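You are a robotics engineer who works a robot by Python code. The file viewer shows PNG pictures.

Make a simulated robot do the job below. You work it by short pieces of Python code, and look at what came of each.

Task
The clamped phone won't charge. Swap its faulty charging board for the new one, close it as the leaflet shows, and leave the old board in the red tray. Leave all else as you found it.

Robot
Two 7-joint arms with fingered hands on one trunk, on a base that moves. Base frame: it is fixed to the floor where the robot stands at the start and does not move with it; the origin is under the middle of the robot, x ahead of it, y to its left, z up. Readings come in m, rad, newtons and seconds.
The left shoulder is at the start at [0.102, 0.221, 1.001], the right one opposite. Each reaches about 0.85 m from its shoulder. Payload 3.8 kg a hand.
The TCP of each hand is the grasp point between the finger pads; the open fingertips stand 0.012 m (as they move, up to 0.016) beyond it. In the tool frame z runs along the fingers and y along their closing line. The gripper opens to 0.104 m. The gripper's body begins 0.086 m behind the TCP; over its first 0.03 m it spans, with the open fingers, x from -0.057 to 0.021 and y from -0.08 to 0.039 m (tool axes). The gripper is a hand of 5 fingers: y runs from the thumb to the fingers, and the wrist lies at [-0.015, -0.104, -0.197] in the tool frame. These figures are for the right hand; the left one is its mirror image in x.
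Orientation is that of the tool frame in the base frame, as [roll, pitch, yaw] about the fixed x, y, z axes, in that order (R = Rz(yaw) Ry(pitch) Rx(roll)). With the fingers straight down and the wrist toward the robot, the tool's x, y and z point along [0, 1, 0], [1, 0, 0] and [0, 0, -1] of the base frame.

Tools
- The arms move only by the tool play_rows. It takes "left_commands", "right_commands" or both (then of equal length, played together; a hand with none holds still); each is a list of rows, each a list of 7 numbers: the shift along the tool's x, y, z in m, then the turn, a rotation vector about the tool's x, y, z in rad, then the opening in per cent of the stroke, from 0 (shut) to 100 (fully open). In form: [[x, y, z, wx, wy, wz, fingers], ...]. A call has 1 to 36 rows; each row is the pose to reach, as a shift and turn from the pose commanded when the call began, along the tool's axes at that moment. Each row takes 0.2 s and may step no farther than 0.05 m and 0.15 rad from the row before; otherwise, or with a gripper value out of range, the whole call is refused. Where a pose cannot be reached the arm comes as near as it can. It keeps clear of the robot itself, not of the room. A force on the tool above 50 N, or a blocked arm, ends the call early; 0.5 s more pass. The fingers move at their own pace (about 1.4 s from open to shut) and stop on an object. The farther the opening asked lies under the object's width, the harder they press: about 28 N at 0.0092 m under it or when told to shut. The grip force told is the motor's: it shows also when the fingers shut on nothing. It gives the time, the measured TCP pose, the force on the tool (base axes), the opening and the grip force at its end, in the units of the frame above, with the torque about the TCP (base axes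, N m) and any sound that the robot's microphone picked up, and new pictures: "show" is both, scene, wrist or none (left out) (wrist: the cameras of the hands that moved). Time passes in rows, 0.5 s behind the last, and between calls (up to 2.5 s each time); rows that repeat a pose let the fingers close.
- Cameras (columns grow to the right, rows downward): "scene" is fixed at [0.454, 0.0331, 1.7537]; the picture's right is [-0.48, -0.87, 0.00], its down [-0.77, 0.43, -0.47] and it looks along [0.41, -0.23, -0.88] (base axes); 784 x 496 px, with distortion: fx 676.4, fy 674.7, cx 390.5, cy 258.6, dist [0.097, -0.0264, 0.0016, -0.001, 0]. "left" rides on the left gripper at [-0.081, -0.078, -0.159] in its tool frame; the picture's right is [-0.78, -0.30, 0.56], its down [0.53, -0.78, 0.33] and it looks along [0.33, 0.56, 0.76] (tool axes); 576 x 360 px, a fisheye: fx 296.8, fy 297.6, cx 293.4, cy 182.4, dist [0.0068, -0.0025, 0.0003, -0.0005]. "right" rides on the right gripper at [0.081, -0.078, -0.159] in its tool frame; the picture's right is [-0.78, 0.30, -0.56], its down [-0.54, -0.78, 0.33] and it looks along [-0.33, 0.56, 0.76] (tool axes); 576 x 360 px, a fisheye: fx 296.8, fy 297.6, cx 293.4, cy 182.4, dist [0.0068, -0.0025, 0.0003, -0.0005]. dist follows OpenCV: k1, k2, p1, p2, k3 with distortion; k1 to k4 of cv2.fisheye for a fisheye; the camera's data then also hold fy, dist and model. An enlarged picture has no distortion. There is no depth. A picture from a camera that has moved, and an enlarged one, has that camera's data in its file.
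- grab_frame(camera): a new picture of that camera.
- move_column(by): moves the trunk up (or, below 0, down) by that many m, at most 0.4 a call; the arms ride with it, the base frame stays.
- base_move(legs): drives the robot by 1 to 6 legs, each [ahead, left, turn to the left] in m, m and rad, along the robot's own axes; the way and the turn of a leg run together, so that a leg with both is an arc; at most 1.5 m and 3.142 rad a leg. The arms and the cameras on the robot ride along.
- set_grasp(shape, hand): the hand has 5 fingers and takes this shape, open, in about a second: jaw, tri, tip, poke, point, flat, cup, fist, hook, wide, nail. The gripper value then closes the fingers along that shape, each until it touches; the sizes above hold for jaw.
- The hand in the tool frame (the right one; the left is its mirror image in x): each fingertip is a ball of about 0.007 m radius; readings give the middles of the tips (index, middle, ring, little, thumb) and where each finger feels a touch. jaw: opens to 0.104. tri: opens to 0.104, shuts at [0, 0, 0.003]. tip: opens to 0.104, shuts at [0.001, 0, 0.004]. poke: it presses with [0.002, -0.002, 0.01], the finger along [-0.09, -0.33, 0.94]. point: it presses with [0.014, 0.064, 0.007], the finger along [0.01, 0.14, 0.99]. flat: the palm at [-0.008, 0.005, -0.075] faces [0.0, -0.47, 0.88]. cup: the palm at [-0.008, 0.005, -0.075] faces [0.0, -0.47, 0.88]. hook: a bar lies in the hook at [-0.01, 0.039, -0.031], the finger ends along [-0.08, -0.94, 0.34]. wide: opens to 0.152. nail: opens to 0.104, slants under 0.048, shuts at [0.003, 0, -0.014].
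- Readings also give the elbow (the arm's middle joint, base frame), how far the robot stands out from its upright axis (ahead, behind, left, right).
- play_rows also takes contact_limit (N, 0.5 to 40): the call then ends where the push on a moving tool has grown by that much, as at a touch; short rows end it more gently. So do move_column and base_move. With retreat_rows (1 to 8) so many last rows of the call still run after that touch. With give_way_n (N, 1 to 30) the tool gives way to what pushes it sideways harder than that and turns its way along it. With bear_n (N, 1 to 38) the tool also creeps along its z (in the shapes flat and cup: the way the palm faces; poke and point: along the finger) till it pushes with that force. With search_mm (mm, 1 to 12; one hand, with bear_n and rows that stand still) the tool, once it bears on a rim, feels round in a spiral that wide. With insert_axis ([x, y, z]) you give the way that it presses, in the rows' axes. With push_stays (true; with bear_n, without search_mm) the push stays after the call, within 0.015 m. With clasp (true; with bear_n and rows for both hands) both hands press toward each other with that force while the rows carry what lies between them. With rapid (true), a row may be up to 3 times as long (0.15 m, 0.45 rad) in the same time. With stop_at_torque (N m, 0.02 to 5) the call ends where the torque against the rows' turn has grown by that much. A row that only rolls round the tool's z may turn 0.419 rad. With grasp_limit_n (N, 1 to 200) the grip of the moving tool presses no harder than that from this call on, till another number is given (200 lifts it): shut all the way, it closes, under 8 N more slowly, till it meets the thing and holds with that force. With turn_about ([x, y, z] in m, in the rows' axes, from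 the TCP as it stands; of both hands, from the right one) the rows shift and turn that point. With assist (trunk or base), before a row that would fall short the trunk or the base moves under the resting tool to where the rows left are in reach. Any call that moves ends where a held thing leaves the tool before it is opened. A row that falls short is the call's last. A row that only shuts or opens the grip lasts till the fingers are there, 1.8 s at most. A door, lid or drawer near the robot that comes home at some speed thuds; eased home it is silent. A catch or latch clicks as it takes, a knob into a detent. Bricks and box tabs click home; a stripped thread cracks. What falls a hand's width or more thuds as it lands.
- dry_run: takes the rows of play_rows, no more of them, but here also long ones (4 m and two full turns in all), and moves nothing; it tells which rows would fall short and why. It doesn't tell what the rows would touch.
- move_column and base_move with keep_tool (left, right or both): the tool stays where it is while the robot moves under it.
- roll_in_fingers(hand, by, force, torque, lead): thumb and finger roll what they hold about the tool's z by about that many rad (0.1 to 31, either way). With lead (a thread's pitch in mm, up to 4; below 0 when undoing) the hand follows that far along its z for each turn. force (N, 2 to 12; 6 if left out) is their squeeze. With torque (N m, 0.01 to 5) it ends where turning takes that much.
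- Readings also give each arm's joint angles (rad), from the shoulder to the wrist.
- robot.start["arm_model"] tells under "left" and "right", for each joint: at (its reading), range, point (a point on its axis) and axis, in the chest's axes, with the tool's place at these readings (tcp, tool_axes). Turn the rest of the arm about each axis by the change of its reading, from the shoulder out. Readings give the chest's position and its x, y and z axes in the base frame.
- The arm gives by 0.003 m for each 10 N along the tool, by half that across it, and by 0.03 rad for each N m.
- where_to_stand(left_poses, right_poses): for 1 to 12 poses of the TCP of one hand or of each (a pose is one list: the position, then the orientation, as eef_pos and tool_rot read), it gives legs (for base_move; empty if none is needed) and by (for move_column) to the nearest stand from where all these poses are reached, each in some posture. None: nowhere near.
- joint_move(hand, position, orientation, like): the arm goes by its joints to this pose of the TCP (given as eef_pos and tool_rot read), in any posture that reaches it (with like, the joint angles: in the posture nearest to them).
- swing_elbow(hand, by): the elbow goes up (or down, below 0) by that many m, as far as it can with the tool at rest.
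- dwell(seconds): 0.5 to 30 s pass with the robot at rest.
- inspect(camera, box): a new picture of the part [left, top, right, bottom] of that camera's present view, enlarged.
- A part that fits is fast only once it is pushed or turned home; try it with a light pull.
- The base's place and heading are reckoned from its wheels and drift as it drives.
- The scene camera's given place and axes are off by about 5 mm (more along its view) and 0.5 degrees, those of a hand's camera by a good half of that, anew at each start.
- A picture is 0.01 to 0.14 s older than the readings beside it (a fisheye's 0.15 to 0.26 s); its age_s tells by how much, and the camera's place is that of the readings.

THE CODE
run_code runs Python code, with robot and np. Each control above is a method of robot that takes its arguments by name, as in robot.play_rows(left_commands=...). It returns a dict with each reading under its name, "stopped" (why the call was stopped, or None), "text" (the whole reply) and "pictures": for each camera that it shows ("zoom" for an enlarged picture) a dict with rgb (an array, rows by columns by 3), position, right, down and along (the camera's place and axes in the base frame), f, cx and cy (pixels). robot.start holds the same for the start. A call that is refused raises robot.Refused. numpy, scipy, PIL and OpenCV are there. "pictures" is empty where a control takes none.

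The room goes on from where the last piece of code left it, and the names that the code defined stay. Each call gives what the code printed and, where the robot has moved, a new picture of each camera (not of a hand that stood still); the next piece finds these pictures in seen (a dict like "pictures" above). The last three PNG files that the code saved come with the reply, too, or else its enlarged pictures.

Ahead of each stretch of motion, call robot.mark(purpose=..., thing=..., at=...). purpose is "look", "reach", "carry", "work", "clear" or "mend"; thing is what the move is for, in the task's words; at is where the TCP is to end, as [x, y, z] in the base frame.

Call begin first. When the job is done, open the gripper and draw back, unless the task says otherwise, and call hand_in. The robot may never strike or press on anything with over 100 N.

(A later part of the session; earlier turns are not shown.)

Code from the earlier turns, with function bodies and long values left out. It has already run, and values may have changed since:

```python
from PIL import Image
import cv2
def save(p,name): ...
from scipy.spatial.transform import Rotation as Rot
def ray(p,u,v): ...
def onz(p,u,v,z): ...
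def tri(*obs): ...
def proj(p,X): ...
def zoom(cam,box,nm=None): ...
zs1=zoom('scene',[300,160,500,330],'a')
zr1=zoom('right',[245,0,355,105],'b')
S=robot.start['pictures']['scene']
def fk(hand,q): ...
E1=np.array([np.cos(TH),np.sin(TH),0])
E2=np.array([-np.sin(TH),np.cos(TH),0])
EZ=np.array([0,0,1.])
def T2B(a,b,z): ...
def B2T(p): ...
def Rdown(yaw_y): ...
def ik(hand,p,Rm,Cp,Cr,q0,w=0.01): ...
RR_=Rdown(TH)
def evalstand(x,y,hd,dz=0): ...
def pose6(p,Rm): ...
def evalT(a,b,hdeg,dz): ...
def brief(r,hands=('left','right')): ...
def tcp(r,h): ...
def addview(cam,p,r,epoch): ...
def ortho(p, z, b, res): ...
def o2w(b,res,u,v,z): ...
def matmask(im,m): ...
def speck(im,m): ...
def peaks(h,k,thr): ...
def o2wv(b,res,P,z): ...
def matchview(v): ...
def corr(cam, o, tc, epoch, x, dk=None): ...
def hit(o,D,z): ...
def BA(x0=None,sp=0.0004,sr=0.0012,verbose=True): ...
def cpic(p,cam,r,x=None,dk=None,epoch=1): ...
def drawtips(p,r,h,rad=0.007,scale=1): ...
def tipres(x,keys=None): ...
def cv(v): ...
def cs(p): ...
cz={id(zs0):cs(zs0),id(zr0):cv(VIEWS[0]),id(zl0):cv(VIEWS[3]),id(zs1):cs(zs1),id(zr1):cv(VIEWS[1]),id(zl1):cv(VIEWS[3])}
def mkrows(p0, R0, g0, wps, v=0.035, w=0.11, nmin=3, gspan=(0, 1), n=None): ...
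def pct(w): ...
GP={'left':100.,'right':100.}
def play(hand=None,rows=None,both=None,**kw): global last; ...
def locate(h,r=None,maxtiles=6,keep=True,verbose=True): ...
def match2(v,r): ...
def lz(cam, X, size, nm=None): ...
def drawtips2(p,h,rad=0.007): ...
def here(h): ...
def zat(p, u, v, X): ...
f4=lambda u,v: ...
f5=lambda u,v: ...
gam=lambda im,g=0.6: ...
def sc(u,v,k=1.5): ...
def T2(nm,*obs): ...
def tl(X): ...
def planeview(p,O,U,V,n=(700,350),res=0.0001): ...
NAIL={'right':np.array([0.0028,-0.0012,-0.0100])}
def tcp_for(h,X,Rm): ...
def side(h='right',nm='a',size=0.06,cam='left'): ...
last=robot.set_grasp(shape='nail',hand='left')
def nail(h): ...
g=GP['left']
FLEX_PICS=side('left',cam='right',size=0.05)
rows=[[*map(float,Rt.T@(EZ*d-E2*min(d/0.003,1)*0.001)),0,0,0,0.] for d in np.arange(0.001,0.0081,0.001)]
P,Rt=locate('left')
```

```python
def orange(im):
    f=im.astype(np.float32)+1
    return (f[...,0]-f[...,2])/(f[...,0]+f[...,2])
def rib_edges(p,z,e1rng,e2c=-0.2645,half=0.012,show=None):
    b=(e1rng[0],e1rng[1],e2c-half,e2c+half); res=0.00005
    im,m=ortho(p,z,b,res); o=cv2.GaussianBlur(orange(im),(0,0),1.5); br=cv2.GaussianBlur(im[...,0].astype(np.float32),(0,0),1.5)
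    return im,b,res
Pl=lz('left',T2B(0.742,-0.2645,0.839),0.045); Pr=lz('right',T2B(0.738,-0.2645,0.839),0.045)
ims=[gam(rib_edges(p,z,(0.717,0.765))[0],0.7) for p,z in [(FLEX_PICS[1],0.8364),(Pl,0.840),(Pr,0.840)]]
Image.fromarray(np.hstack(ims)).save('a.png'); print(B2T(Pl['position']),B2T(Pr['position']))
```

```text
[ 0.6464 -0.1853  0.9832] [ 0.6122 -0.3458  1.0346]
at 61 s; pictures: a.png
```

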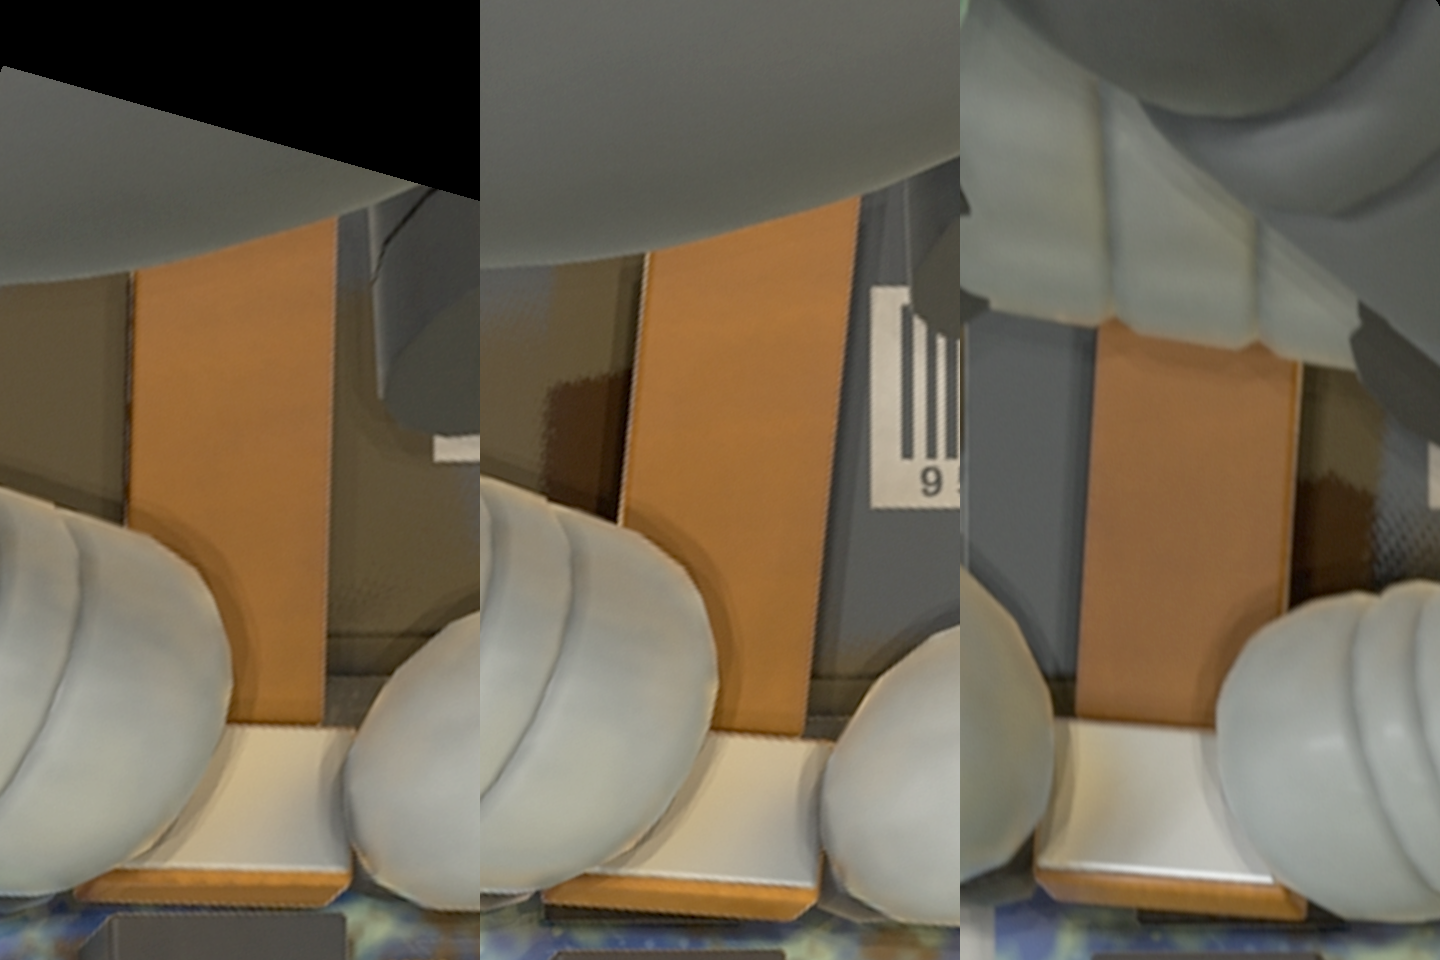

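```python
Sc=cs(S)
for nm,u,v in [('knob1',203,423),('knob2',234,464),('frame a',186,336),('frame b',204,362),('frame c',148,404),('frame d',127,376),('strip',257,375)]:
    print(nm,B2T(onz(Sc,u,v,0.815)))
LPARK=T2B(0.795,-0.125,0.825)
robot.mark(purpose='carry',thing='the flex cable',at=list(map(float,LPARK)))
p0,R0_=here('left')
rows=mkrows(p0,R0_,0,[(p0+0.03*EZ,R0_,0),(LPARK+0.04*EZ-0.02*E2,R0_,0),(LPARK,R0_,0)],v=0.025)
print(len(rows),robot.dry_run(left_commands=rows)['text'].split('\n')[0])
play('left',rows); print(last['left_fingertips'],last.get('left_touch'))
P,Rt=locate('left'); print('nail',B2T(nail('left'))); locate('right',keep=False)
sa3=lz('scene',T2B(0.725,-0.2755,0.835),0.07); la3=lz('left',T2B(0.725,-0.2755,0.835),0.06); ra3=lz('right',T2B(0.722,-0.2755,0.835),0.065)
Image.fromarray(gam(np.hstack([la3['rgb'],ra3['rgb']]),0.7)).save('a.png')
s3=lz('scene',T2B(0.762,-0.27,0.835),0.11)
Image.fromarray(gam(ortho(s3,0.835,(0.705,0.815,-0.3105,-0.2405),0.0001)[0],0.7)).save('b.png')
lz('scene',T2B(0.83,-0.125,0.835),0.14,'c');
```

```text
knob1 [ 0.8094 -0.0406  0.815 ]
knob2 [ 0.7356 -0.0407  0.815 ]
frame a [ 0.9338 -0.0938  0.815 ]
frame b [ 0.8826 -0.0907  0.815 ]
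frame c [0.8826 0.0006 0.815 ]
frame d [0.9374 0.0009 0.815 ]
strip [ 0.8158 -0.1357  0.815 ]
11 every row is in reach
stopped: None t 63.8
left T [ 0.7962 -0.1227  0.8235] B [0.8034, 0.0596, 0.8235] rot [3.14, -0.004, 0.22] F [0.5, -0.3, 0.6] M [0.0, 0.01, 0.01] w 0.0067 gf 10.2 elb [0.7529 0.3062 1.0506]
TEXT: ["left joints allow a turn about the tool's z of: [2.967, -2.793]"]
[[-0.0041, 0.0099, -0.0122], [0.0083, -0.0023, -0.0591], [0.025, -0.0044, -0.0661], [0.0362, -0.0059, -0.0714], [-0.0046, -0.0126, -0.0156]] [[-0.0017, 0.0047, -0.0082], None, None, None, [-0.0001, -0.0081, -0.0074]]
locate left n [92, 30, 23] dk [-0.39  0.98  1.31 -1.93 -2.26  2.6 ] sd [0.02 0.04 0.05] med 0.23 TCP [ 0.7938 -0.1244  0.8261] rot err(T,mrad) [-1.8 -3.  -5.6]
nail [ 0.788  -0.123   0.8358]
locate right n [73, 28, 24, 23, 48, 52] dk [-1.39 -0.72  1.26  0.26  0.78  1.43] sd [0.02 0.02 0.04] med 0.2 TCP [ 0.6915 -0.4253  0.8743] rot err(T,mrad) [-0.5  3.2 -2.4]
at 64 s; pictures: scene, left, a.png, b.png, c.png
```

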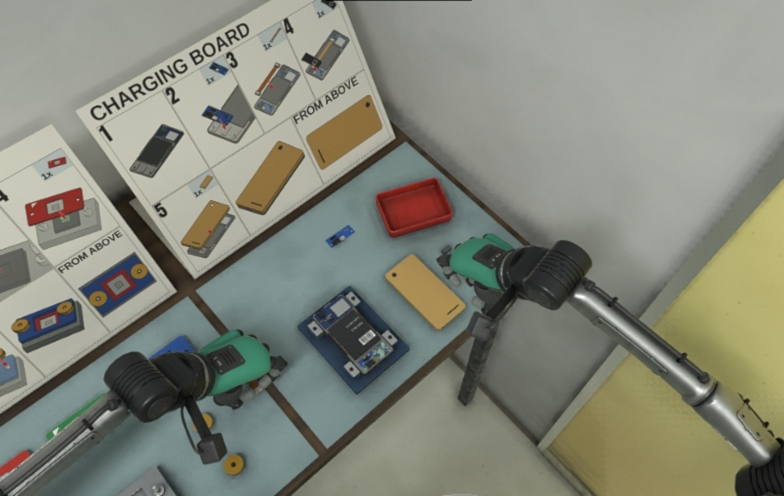

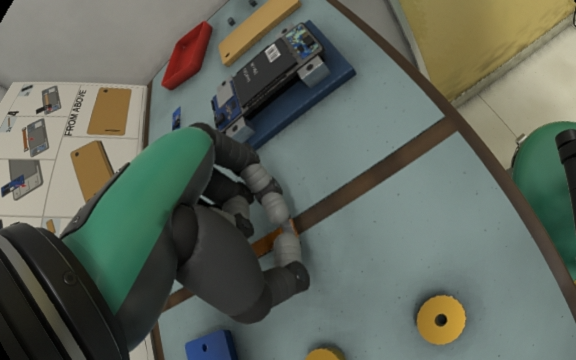

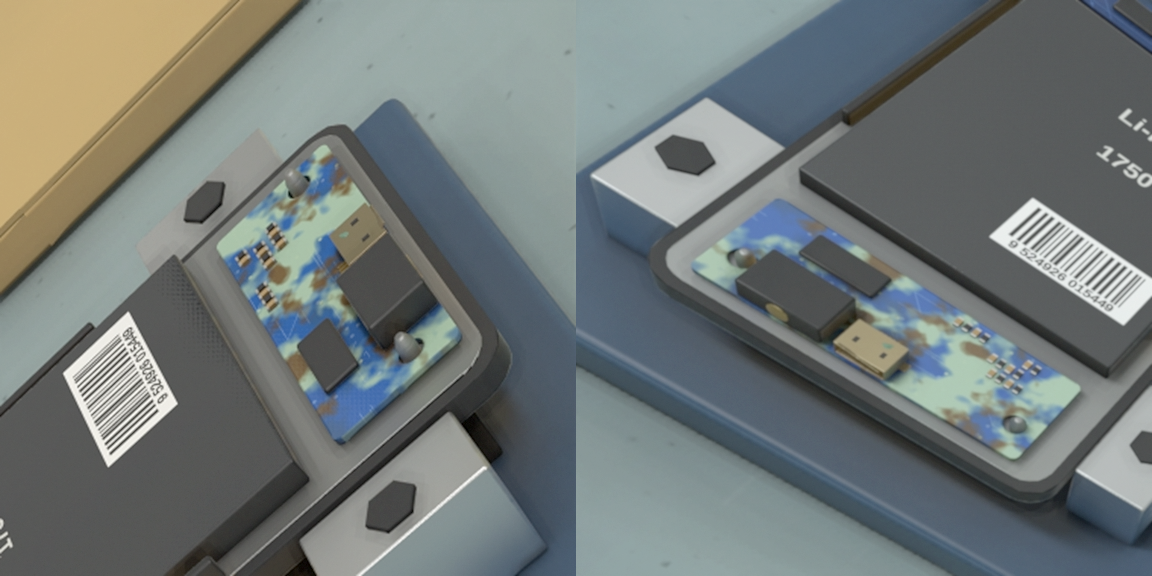

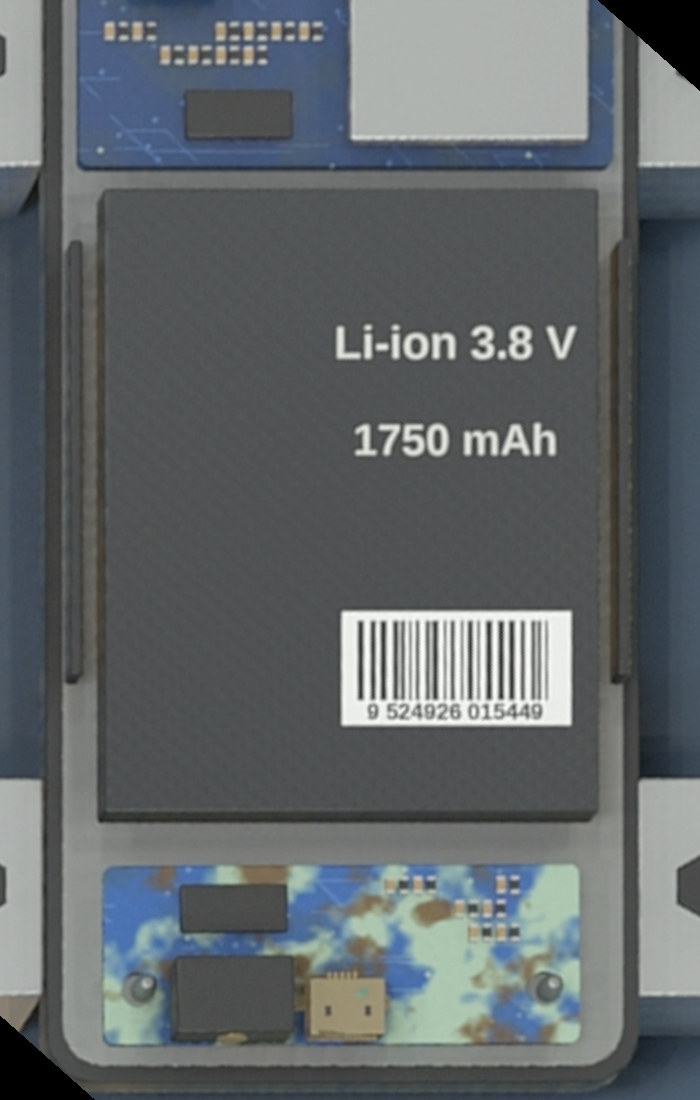

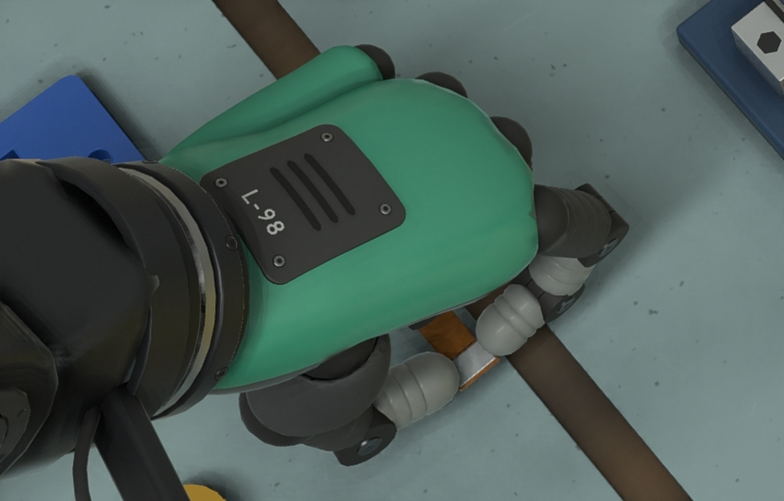

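```python
BOARDREF=dict(s=sa3,l=la3,r=ra3,s3=s3)
FLEXHOLD=lz('left',nail('left')+0.012*E1,0.045)
def tiltR(deg,R0=RR_): return Rot.from_rotvec(-np.radians(deg)*E2).as_matrix()@R0
JACK=T2B(0.7148,-0.2642,0.8345); RJ=tiltR(10)
tgt=tcp_for('right',JACK,RJ)
robot.mark(purpose='reach',thing='the old charging board',at=list(map(float,tgt)))
p0,R0_=here('right'); g=pct(0.012)
rows=mkrows(p0,R0_,GP['right'],[(tgt+0.045*EZ-0.01*E2,RJ,g),(tgt+0.010*EZ,RJ,g)],v=0.03)
print(len(rows),robot.dry_run(right_commands=rows)['text'].split('\n')[0])
play('right',rows); print(last['right_fingertips'])
P,Rt=locate('right'); print('nail',B2T(nail('right'))); locate('left',keep=False)
a,b=side('right',size=0.055)
def profile(nm='b',x=0.003,size=0.07):
    P,Rt=here('right'); C=nail('right'); n=lz('left',C+0.003*EZ,size)
    O=T2B(0.720,B2T(C)[1],0.840)
    im=gam(planeview(n,O,-E1,-EZ,(1200,560),0.000066667),0.7).copy()
    for k in range(-8,9): cv2.line(im,(600+k*75,0),(600+k*75,559),(255,0,0) if k==0 else (0,90,255),1)
    for k in range(-3,4): cv2.line(im,(0,280+k*75),(1199,280+k*75),(255,0,0) if k==0 else (0,90,255),1)
    Image.fromarray(im).save(nm+'.png'); print('cam',B2T(n['position']))
profile()
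```

```text
9 every row is in reach
stopped: None t 66.0
right T [ 0.7166 -0.2677  0.8358] B [0.7584, -0.0996, 0.8358] rot [2.965, -0.004, 1.8] F [0.0, -0.2, 0.2] M [0.03, 0.03, 0.03] w 0.0116 gf 0.0 elb [ 0.289  -0.4168  0.9338]
TEXT: ["right joints allow a turn about the tool's z of: [1.571, -3.84]"]
[[0.0022, 0.0133, -0.0125], [-0.0082, -0.0043, -0.0477], [-0.025, -0.0077, -0.0561], [-0.0362, -0.0081, -0.0615], [0.0013, -0.0135, -0.0156]]
locate right n [75, 28] dk [-0.97 -0.63  1.83 -0.09 -1.42  5.33] sd [0.04 0.02 0.08] med 0.1 TCP [ 0.7162 -0.269   0.8411] rot err(T,mrad) [   3.3 -177.     3.9]
nail [ 0.7133 -0.2663  0.8502]
locate left n [59, 28, 21] dk [-0.58  0.15  0.92 -1.86 -1.68  2.01] sd [0.02 0.05 0.07] med 0.19 TCP [ 0.794  -0.1242  0.8258] rot err(T,mrad) [-4.1 -5.7 -4. ]
cam [ 0.7125 -0.0448  0.9796]
at 66 s; pictures: scene, right, a.png, b.png
```

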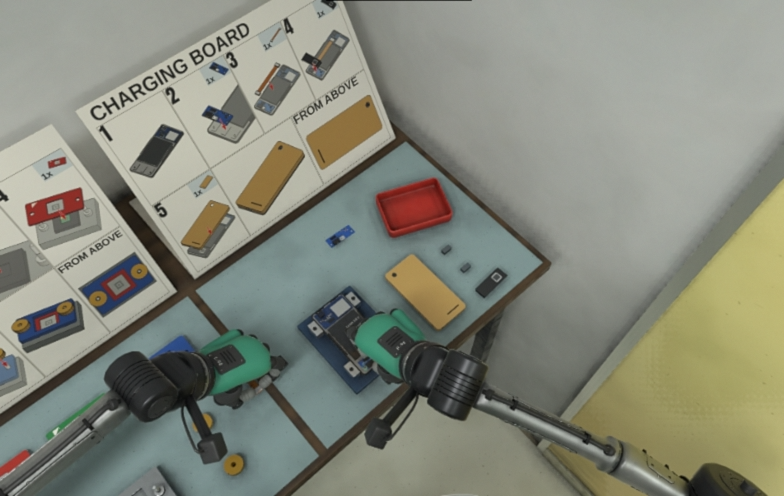

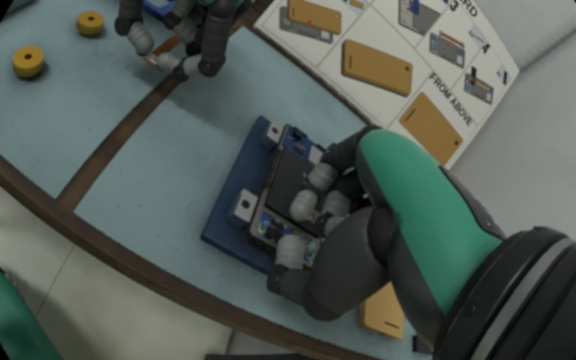

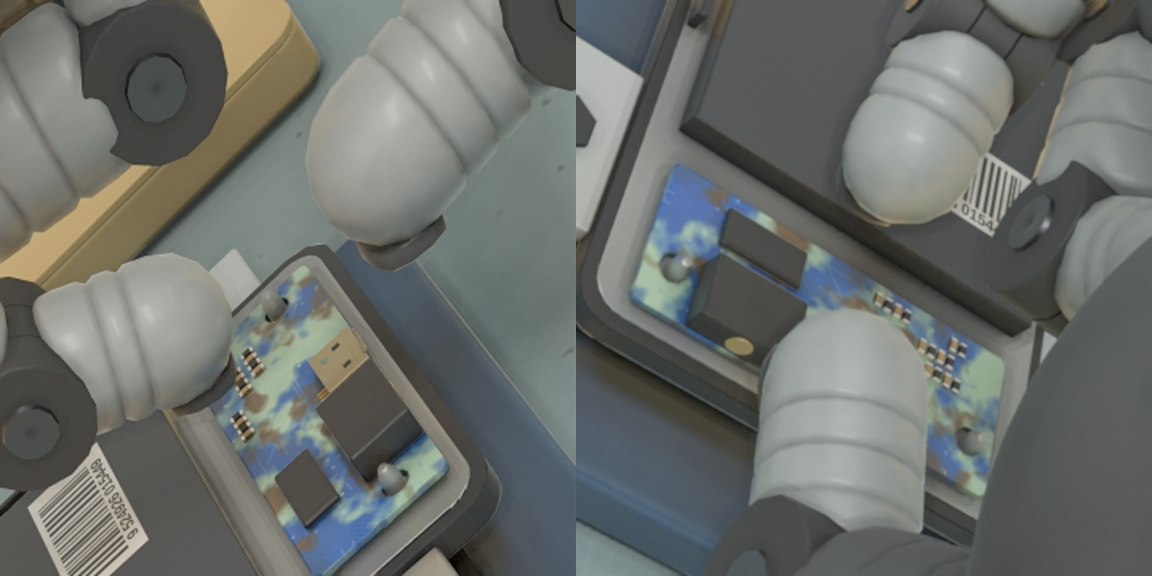

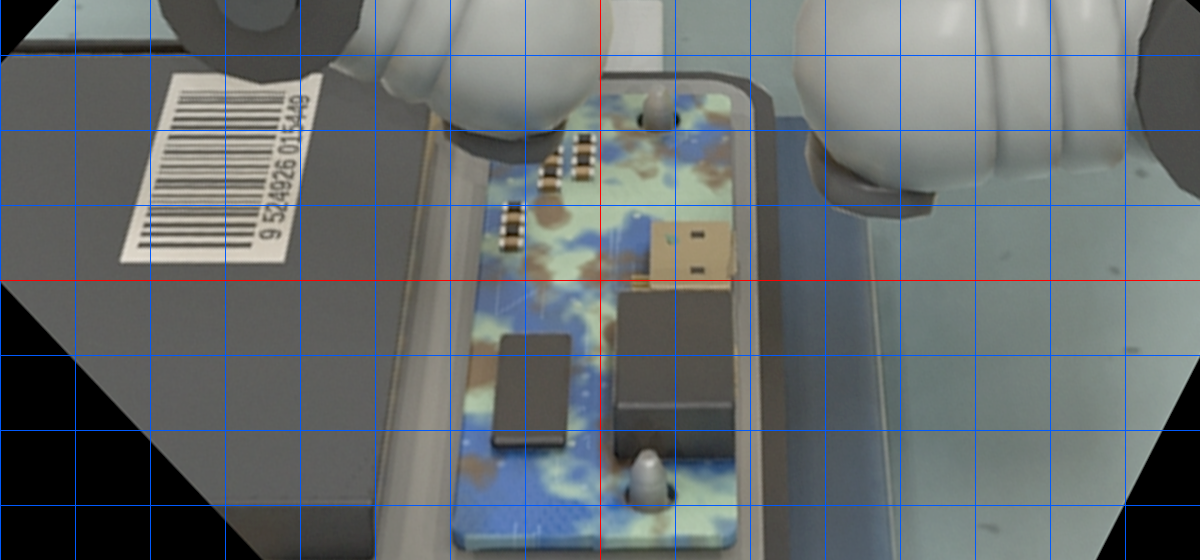

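```python
RJ=tiltR(4); tgt=tcp_for('right',JACK,RJ)
p0,R0_=here('right'); g=GP['right']
play('right',mkrows(p0,R0_,g,[(tgt+0.0045*EZ,RJ,g)],n=4))
P,Rt=locate('right'); print('nail',B2T(nail('right')),last.get('right_touch')); locate('left',keep=False)
a,b=side('right',size=0.055); profile()
```

```text
stopped: None t 67.3
right T [ 0.7168 -0.267   0.8249] B [0.7585, -0.0989, 0.8249] rot [3.071, -0.005, 1.798] F [0.1, 0.8, 0.0] M [0.02, 0.0, -0.02] w 0.0115 gf 0.0 elb [ 0.3106 -0.4155  0.9308]
TEXT: ["right joints allow a turn about the tool's z of: [1.571, -3.665]"]
locate right n [76, 24, 24, 10] dk [-0.42 -0.28  0.8  -0.36 -0.68  3.36] sd [0.02 0.02 0.04] med 0.18 TCP [ 0.7163 -0.2676  0.8283] rot err(T,mrad) [  4.6 -70.8   0.9]
nail [ 0.7144 -0.2648  0.8376] None
locate left n [58, 28, 19] dk [ 0.04  0.61  1.16 -1.71 -1.67  1.81] sd [0.02 0.04 0.07] med 0.16 TCP [ 0.7941 -0.1242  0.8256] rot err(T,mrad) [-3.4 -5.4 -3.7]
cam [ 0.7127 -0.0449  0.9796]
at 67 s; pictures: scene, right, a.png, b.png
```

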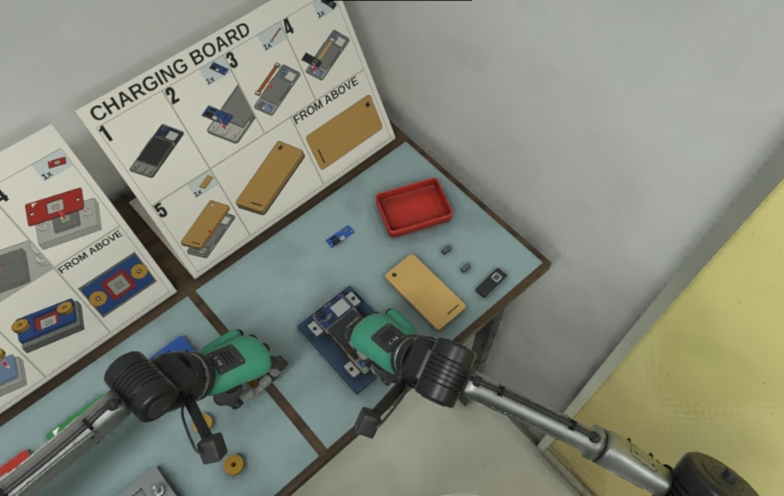

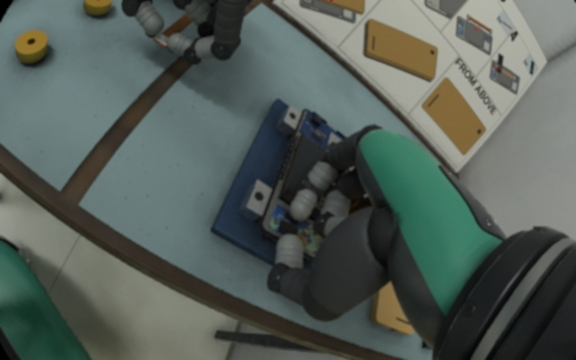

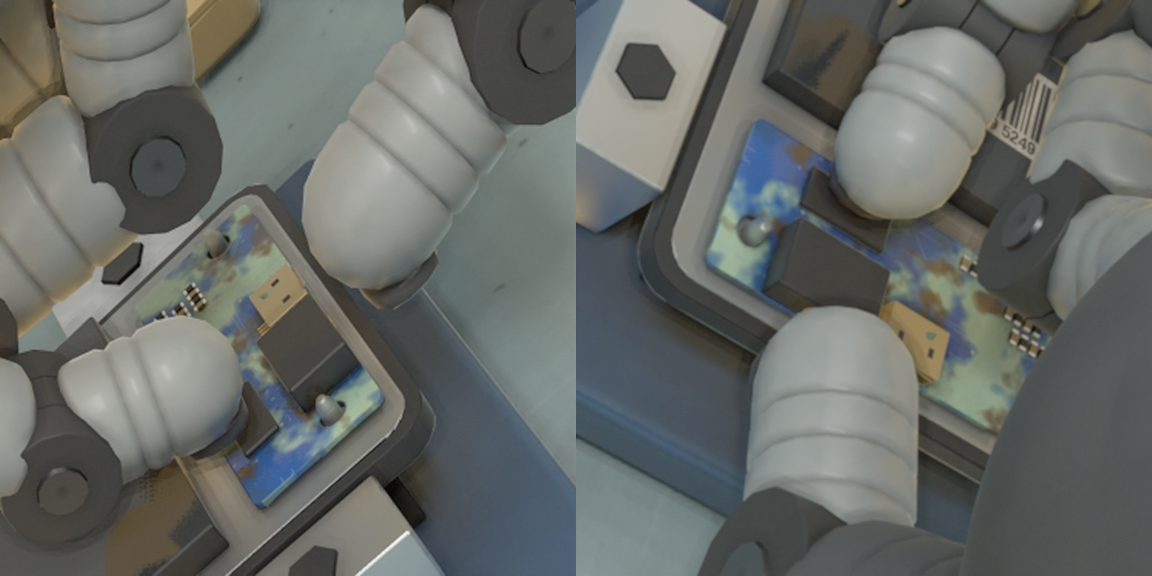

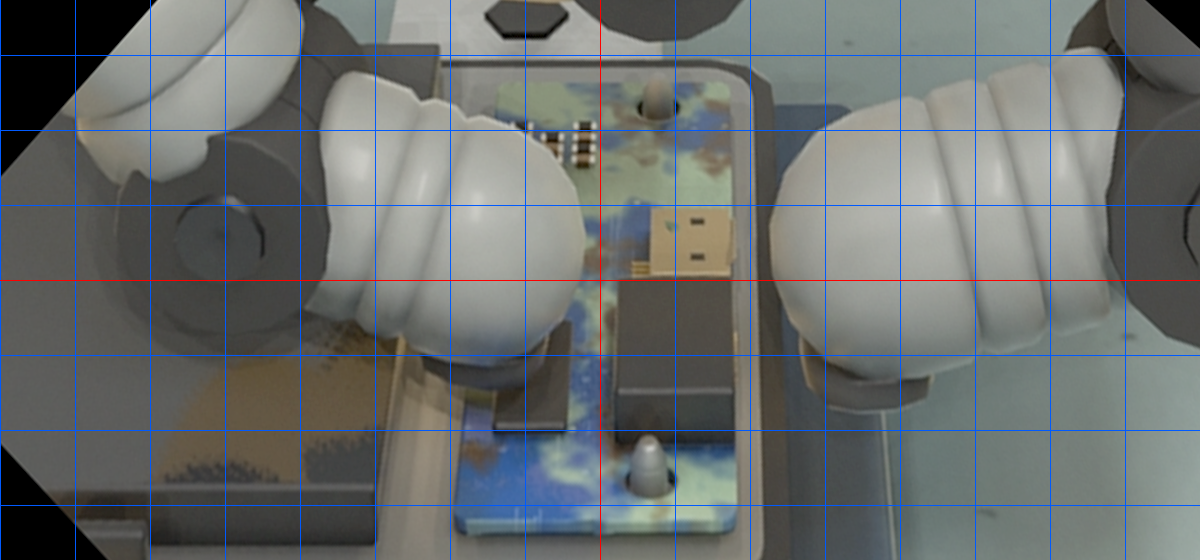

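```python
g=GP['right']
play('right',[[0,0,0,0,0,0,g]]*2+[[0,0,0,0,0,0,0.]]*4,bear_n=1.5,grasp_limit_n=10); print(last['right_fingertips'],last.get('right_touch'))
P,Rt=locate('right'); print('nail',B2T(nail('right'))); locate('left',keep=False)
a,b=side('right',size=0.055); profile()
```

```text
stopped: None t 69.8
right T [ 0.717  -0.268   0.8242] B [0.7589, -0.0998, 0.8242] rot [3.071, -0.005, 1.796] F [3.1, -1.6, 1.3] M [0.03, 0.04, -0.01] w 0.0029 gf 10.4 elb [ 0.3106 -0.4155  0.9308]
TEXT: ["right joints allow a turn about the tool's z of: [1.571, -3.665]"]
[[0.0053, 0.0068, -0.0129], [-0.0082, -0.0031, -0.0578], [-0.0244, -0.0057, -0.0648], [-0.0375, -0.0056, -0.0705], [0.003, -0.0109, -0.0141]] [[0.0031, 0.0019, -0.0083], None, None, None, [-0.0009, -0.0059, -0.0075]]
locate right n [81, 24, 25, 7, 11] dk [ 0.13  0.88  0.88 -1.21 -0.18  1.36] sd [0.02 0.02 0.04] med 0.2 TCP [ 0.7158 -0.2679  0.8256] rot err(T,mrad) [  5.3 -69.8  -1. ]
nail [ 0.7139 -0.2651  0.8349]
locate left n [56, 28, 19] dk [-0.2   0.84  1.05 -1.6  -1.64  1.76] sd [0.02 0.05 0.07] med 0.15 TCP [ 0.7943 -0.1243  0.8255] rot err(T,mrad) [-3.6 -3.1 -3.8]
cam [ 0.7129 -0.045   0.9794]
at 70 s; pictures: scene, right, a.png, b.png
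```

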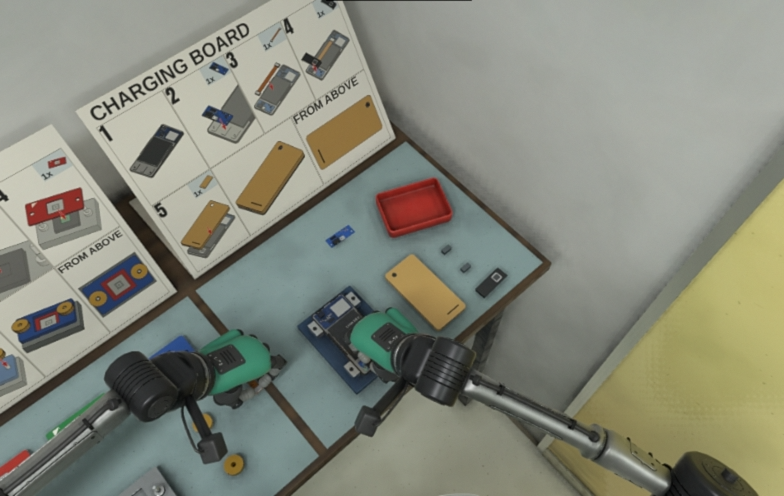

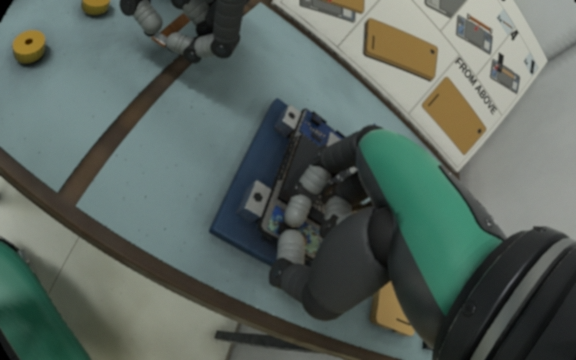

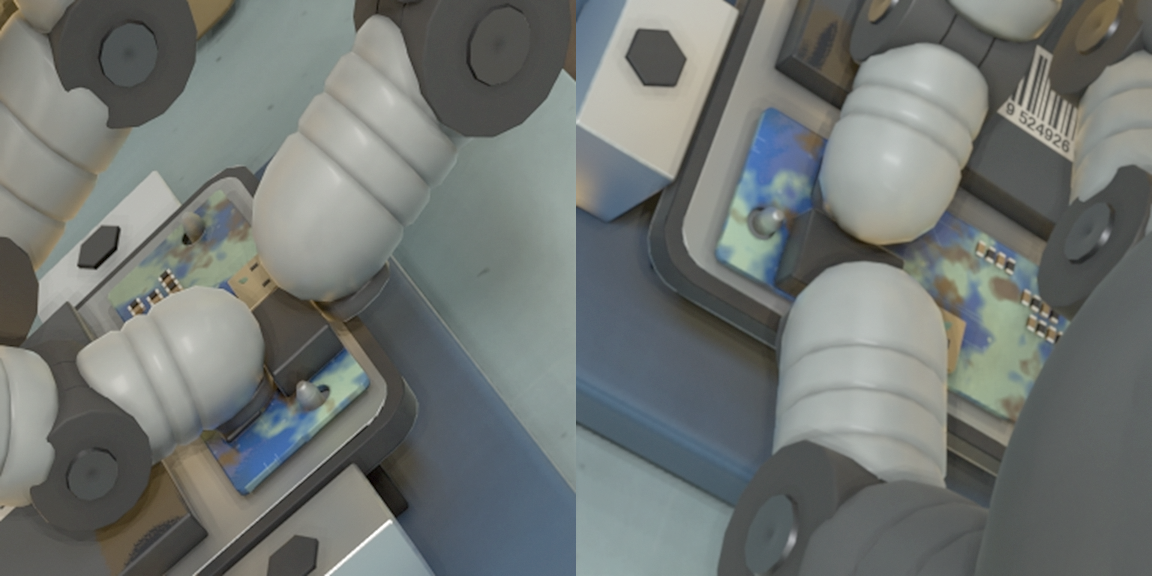

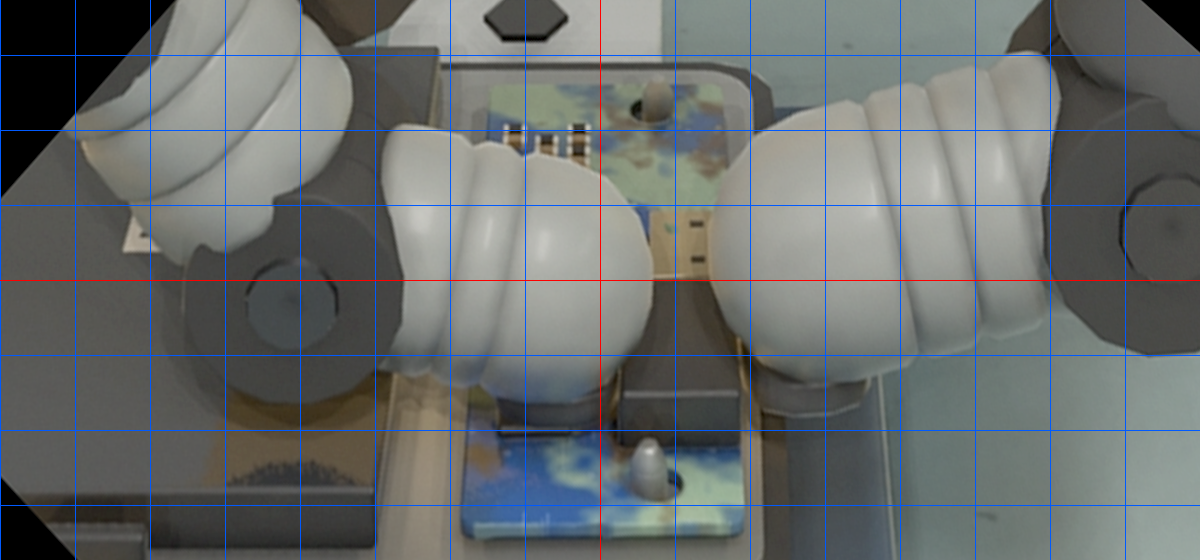

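```python
def row_for(h,dX,rv,g,P=None,Rt=None,about=None):
    # row that shifts the nail point by dX (world) and turns by rv (world) about it
    if P is None: P,Rt=here(h)
    C=P+Rt@NAIL[h] if about is None else about
    Rw=Rot.from_rotvec(rv).as_matrix(); Pn=C+dX+Rw@(P-C)
    return [*map(float,Rt.T@(Pn-P)),*map(float,Rt.T@np.array(rv)),float(g)]
robot.mark(purpose='work',thing='the old charging board',at=list(map(float,P+0.016*EZ)))
rows=[row_for('right',EZ*d+min(d/0.002,1)*(0.0008*E1-0.0006*E2),-0.03*min(d/0.003,1)*EZ,0) for d in [0.001,0.002,0.003,0.004,0.005,0.0065,0.008,0.010,0.013,0.016]]
play('right',rows,contact_limit=18); print(last['right_fingertips'],last.get('right_touch'))
P,Rt=locate('right'); print('nail',B2T(nail('right'))); locate('left',keep=False)
a,b=side('right',size=0.075)
```

```text
stopped: None t 72.3
right T [ 0.7172 -0.267   0.8413] B [0.7589, -0.0988, 0.8413] rot [3.068, -0.005, 1.765] F [-0.3, -0.3, -0.5] M [0.0, -0.01, 0.0] w 0.0027 gf 10.1 elb [ 0.3144 -0.4138  0.9304]
TEXT: ["right joints allow a turn about the tool's z of: [1.047, -3.84]"]
[[0.0053, 0.0068, -0.0129], [-0.0078, -0.0016, -0.0584], [-0.0252, -0.005, -0.0655], [-0.0371, -0.0064, -0.0708], [0.003, -0.0109, -0.0141]] [[0.001, 0.0019, -0.0081], None, None, None, [-0.0006, -0.0065, -0.0082]]
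locate right n [77, 27, 18, 9, 19] dk [-1.23 -1.93  0.83  0.28 -0.99  0.83] sd [0.02 0.02 0.04] med 0.12 TCP [ 0.7173 -0.268   0.8421] rot err(T,mrad) [  2.2 -75.3 -32. ]
nail [ 0.7155 -0.2652  0.8514]
locate left n [58, 26, 16] dk [-0.22  0.58  0.91 -1.58 -1.8   1.86] sd [0.02 0.05 0.07] med 0.14 TCP [ 0.7941 -0.1243  0.8257] rot err(T,mrad) [-3.7 -5.4 -4. ]
at 72 s; pictures: scene, right, a.png
```

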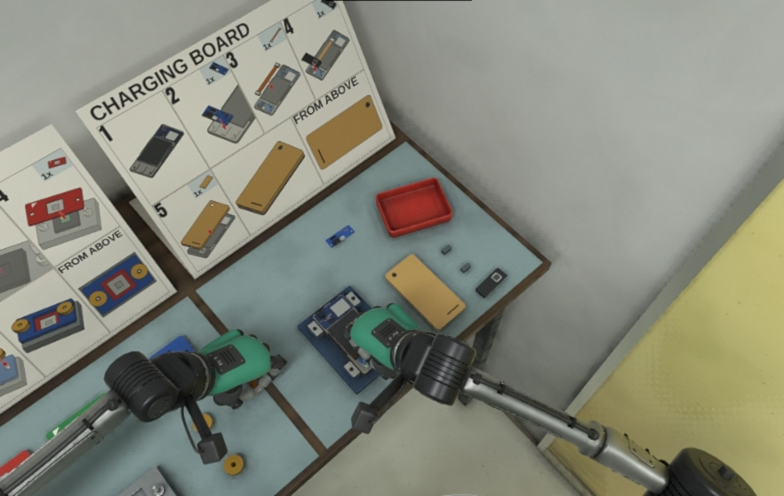

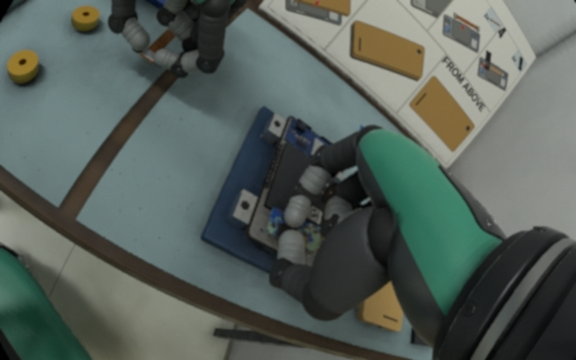

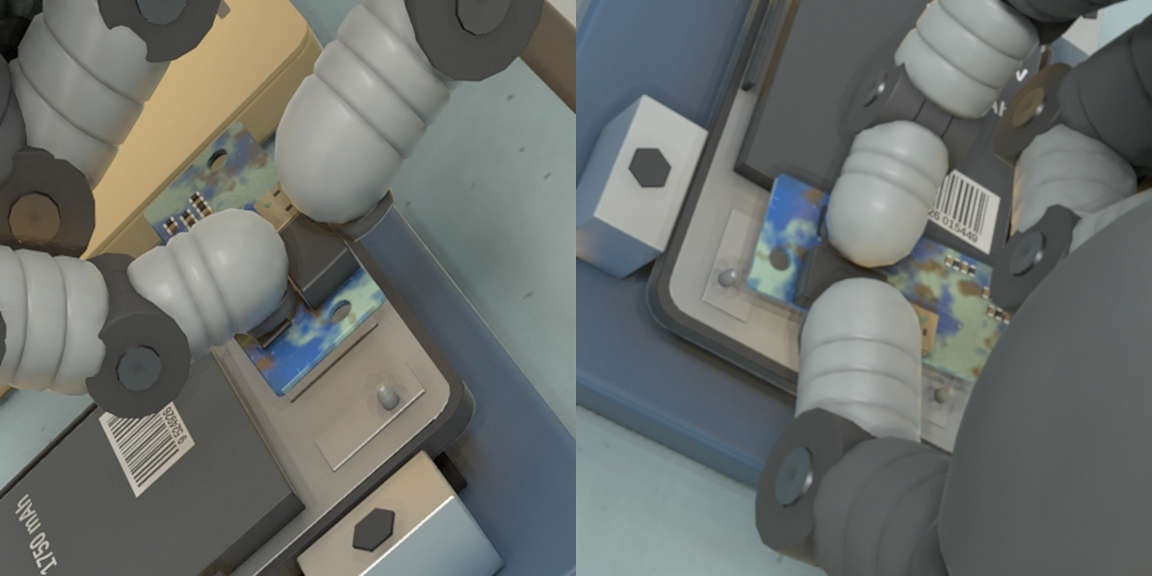

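```python
ts=lz('scene',T2B(0.87,-0.495,0.82),0.13,'a'); tl2=lz('left',T2B(0.87,-0.495,0.82),0.14,'b')
for zz in [0.827,0.832,0.837]:
    print(zz,[np.round(B2T(onz(cz[id(zs1)],u,v,zz))[:2],4).tolist() for u,v in [(321,101),(499,51),(548,159),(366,215)]])
    print(zz,[np.round(B2T(onz(cz[id(zr1)],u,v,zz))[:2],4).tolist() for u,v in [(345,135),(518,328),(464,404),(277,193)]])
Image.fromarray(ortho(ts,0.832,(0.80,0.94,-0.57,-0.42),0.0002)[0]).save('c.png')
```

```text
0.827 [[0.9321, -0.4623], [0.8909, -0.5597], [0.8207, -0.5303], [0.8602, -0.4321]]
0.827 [[0.9321, -0.4603], [0.8939, -0.5607], [0.824, -0.5318], [0.8669, -0.4333]]
0.832 [[0.9295, -0.4601], [0.8885, -0.557], [0.8187, -0.5278], [0.858, -0.4301]]
0.832 [[0.9225, -0.4574], [0.8849, -0.5559], [0.8163, -0.5276], [0.8584, -0.4308]]
0.837 [[0.9269, -0.458], [0.8861, -0.5544], [0.8167, -0.5253], [0.8558, -0.4282]]
0.837 [[0.9128, -0.4544], [0.8759, -0.5512], [0.8086, -0.5233], [0.8499, -0.4283]]
at 72 s; pictures: a.png, b.png, c.png
```

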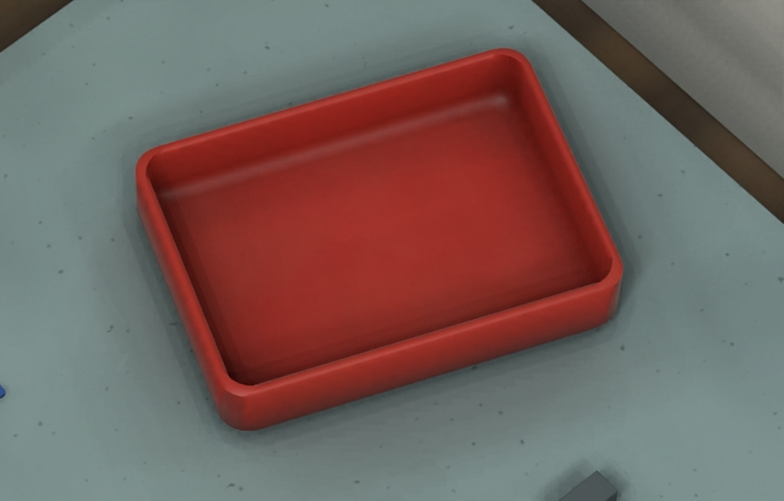

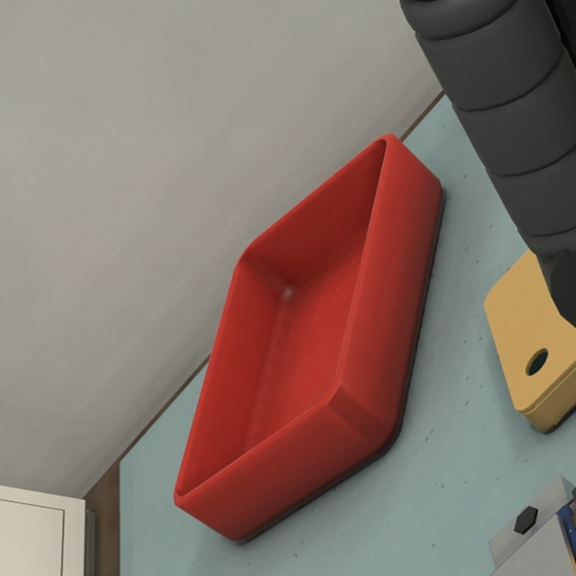

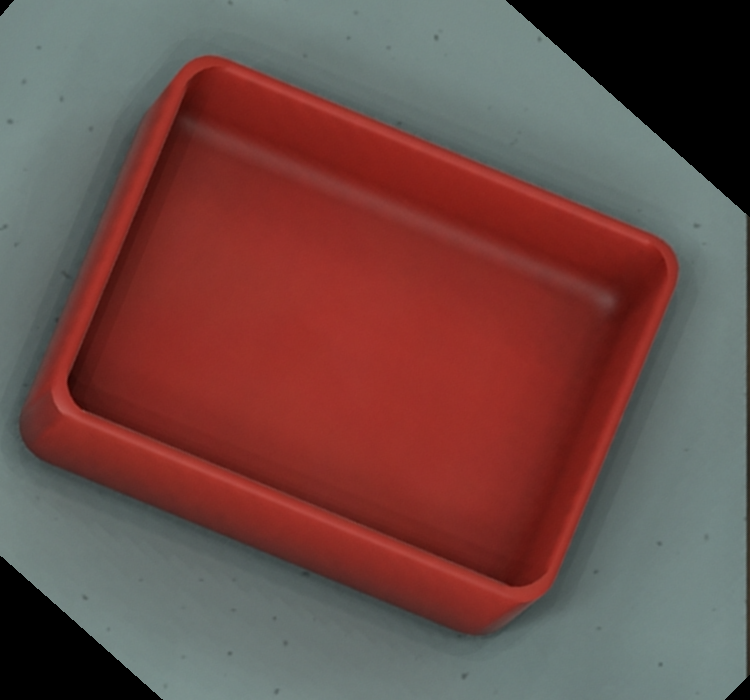

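```python
def yawR(deg,R0): return Rot.from_rotvec(np.radians(deg)*EZ).as_matrix()@R0
RT=yawR(14,tiltR(-6))
TRAYP=T2B(0.8785,-0.4835,0.818)
tgt=tcp_for('right',TRAYP,RT)
q,e,pts_,mg=ik('right',tgt,RT,np.array(last['chest position']),np.array(last['chest axes']).T,np.array(last['right_joint angles'])); print(e,mg,B2T(pts_[3]),B2T(pts_[5]))
robot.mark(purpose='carry',thing='the old charging board',at=list(map(float,tgt)))
p0,R0_=here('right')
rows=mkrows(p0,R0_,0,[(p0+0.025*EZ+0.02*E1-0.03*E2,RR_,0),(tgt+0.055*EZ,RT,0),(tgt+0.016*EZ,RT,0)],v=0.032)
d=robot.dry_run(right_commands=rows)['text']; print(len(rows),d.split('\n')[0])
if d.startswith('every'):
    play('right',rows); print(last['right_fingertips'],last.get('right_touch'))
    P,Rt=locate('right'); print('nail',B2T(nail('right')))
    a,b=side('right',size=0.13); lz('scene',TRAYP,0.15,'b')
```

```text
0.0004315014738289102 0.6877118160217481 [ 0.4994 -0.3914  1.0159] [ 0.8021 -0.5208  1.0155]
13 every row is in reach
stopped: None t 75.4
right T [ 0.8823 -0.4859  0.821 ] B [0.969, -0.275, 0.821] rot [-3.03, -0.001, 2.039] F [-0.2, 0.0, 0.6] M [-0.01, 0.01, -0.01] w 0.0026 gf 9.9 elb [ 0.4993 -0.3997  1.0283]
TEXT: ["right joints allow a turn about the tool's z of: [1.745, -0.175]"]
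[[0.0053, 0.0068, -0.0129], [-0.0078, -0.0016, -0.0584], [-0.0246, -0.0034, -0.0659], [-0.0371, -0.0064, -0.0708], [0.0042, -0.0116, -0.0149]] [[0.0023, 0.0023, -0.0066], None, None, None, [-0.0004, -0.0059, -0.0079]]
locate right n [34, 52, 27, 20, 26, 13] dk [ 0.57  0.63  1.61 -2.21  0.97  2.33] sd [0.02 0.01 0.04] med 0.17 TCP [ 0.8804 -0.4845  0.8233] rot err(T,mrad) [-11.8 111.6 242.8]
nail [ 0.8796 -0.4818  0.8328]
at 75 s; pictures: scene, right, a.png, b.png
```

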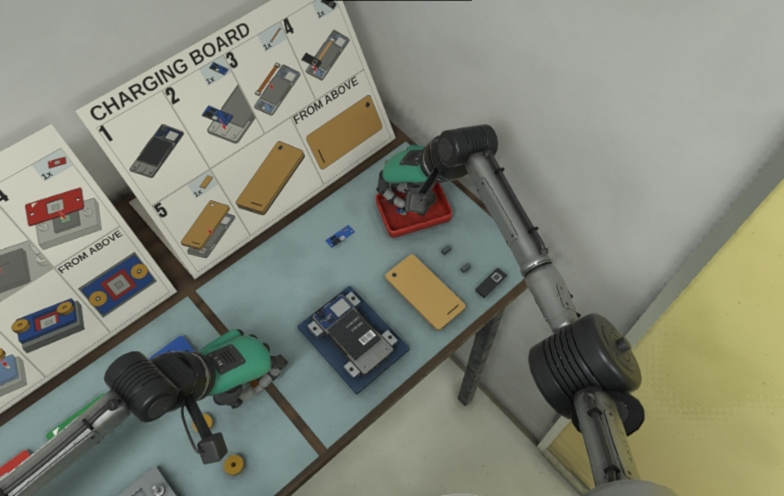

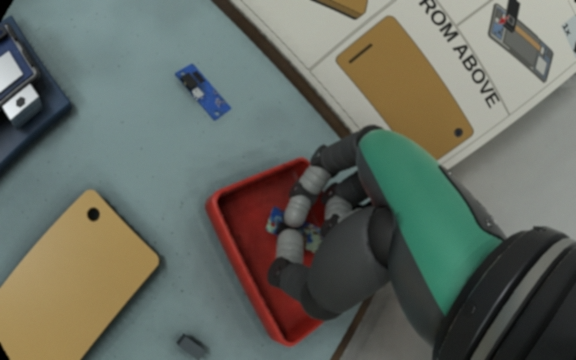

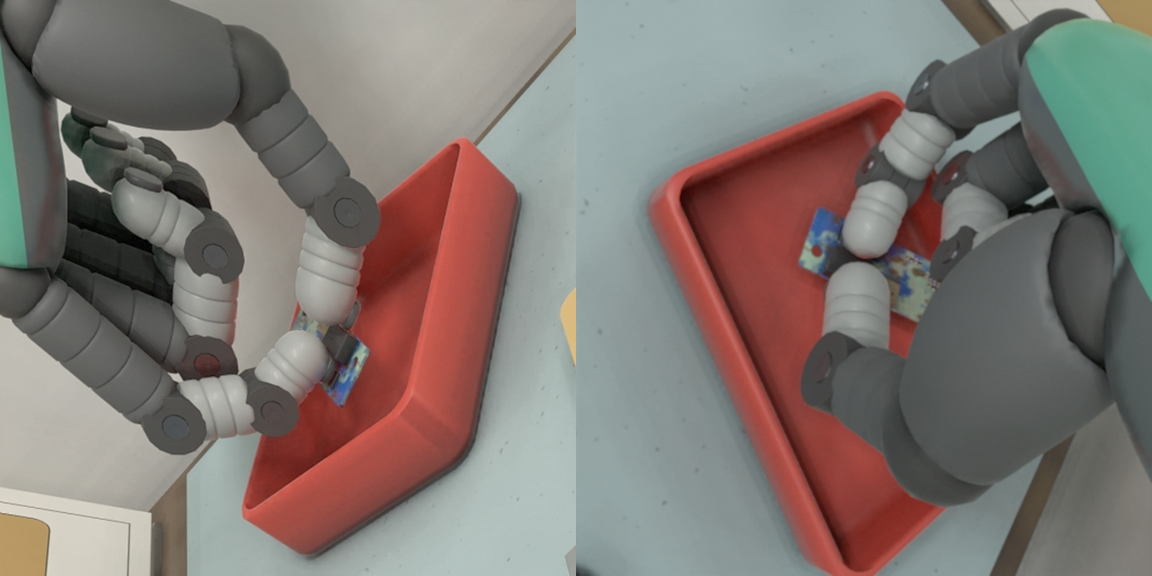

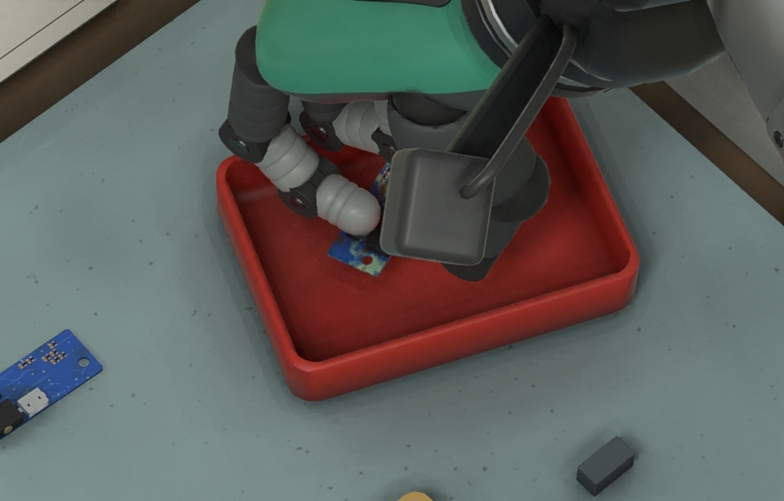

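```python
rows=[row_for('right',-EZ*d+min(d/0.006,1)*(-0.0015*E1-0.001*E2),np.zeros(3),0) for d in np.arange(0.002,0.0141,0.002)]
play('right',rows,contact_limit=1.8)
P,Rt=locate('right'); print('nail',B2T(nail('right')),last.get('right_touch'))
nbs=lz('scene',T2B(0.92,-0.374,0.808),0.065); nbr=lz('right',T2B(0.92,-0.374,0.808),0.06)
Image.fromarray(np.vstack([ortho(p,0.8076,(0.903,0.933,-0.402,-0.346),0.00005)[0] for p in (nbs,nbr)])).save('c.png')
a,b=side('right',size=0.13);
```

```text
stopped: None t 77.2
right T [ 0.8781 -0.4879  0.808 ] B [0.9654, -0.2779, 0.808] rot [-3.03, -0.001, 2.037] F [0.7, 0.2, -0.9] M [0.03, -0.03, -0.01] w 0.0026 gf 10.3 elb [ 0.4965 -0.401   1.0213]
TEXT: ["right joints allow a turn about the tool's z of: [1.745, -0.175]"]
locate right n [31, 27, 51, 13, 18] dk [-1.   -2.38  1.09 -1.19  0.86  2.59] sd [0.02 0.01 0.05] med 0.17 TCP [ 0.8772 -0.4868  0.8106] rot err(T,mrad) [-14.2 109.3 240.1]
nail [ 0.8764 -0.4842  0.8201] [[0.0014, 0.0024, -0.0072], None, None, None, [-0.0005, -0.0062, -0.008]]
at 77 s; pictures: scene, right, c.png, a.png
```

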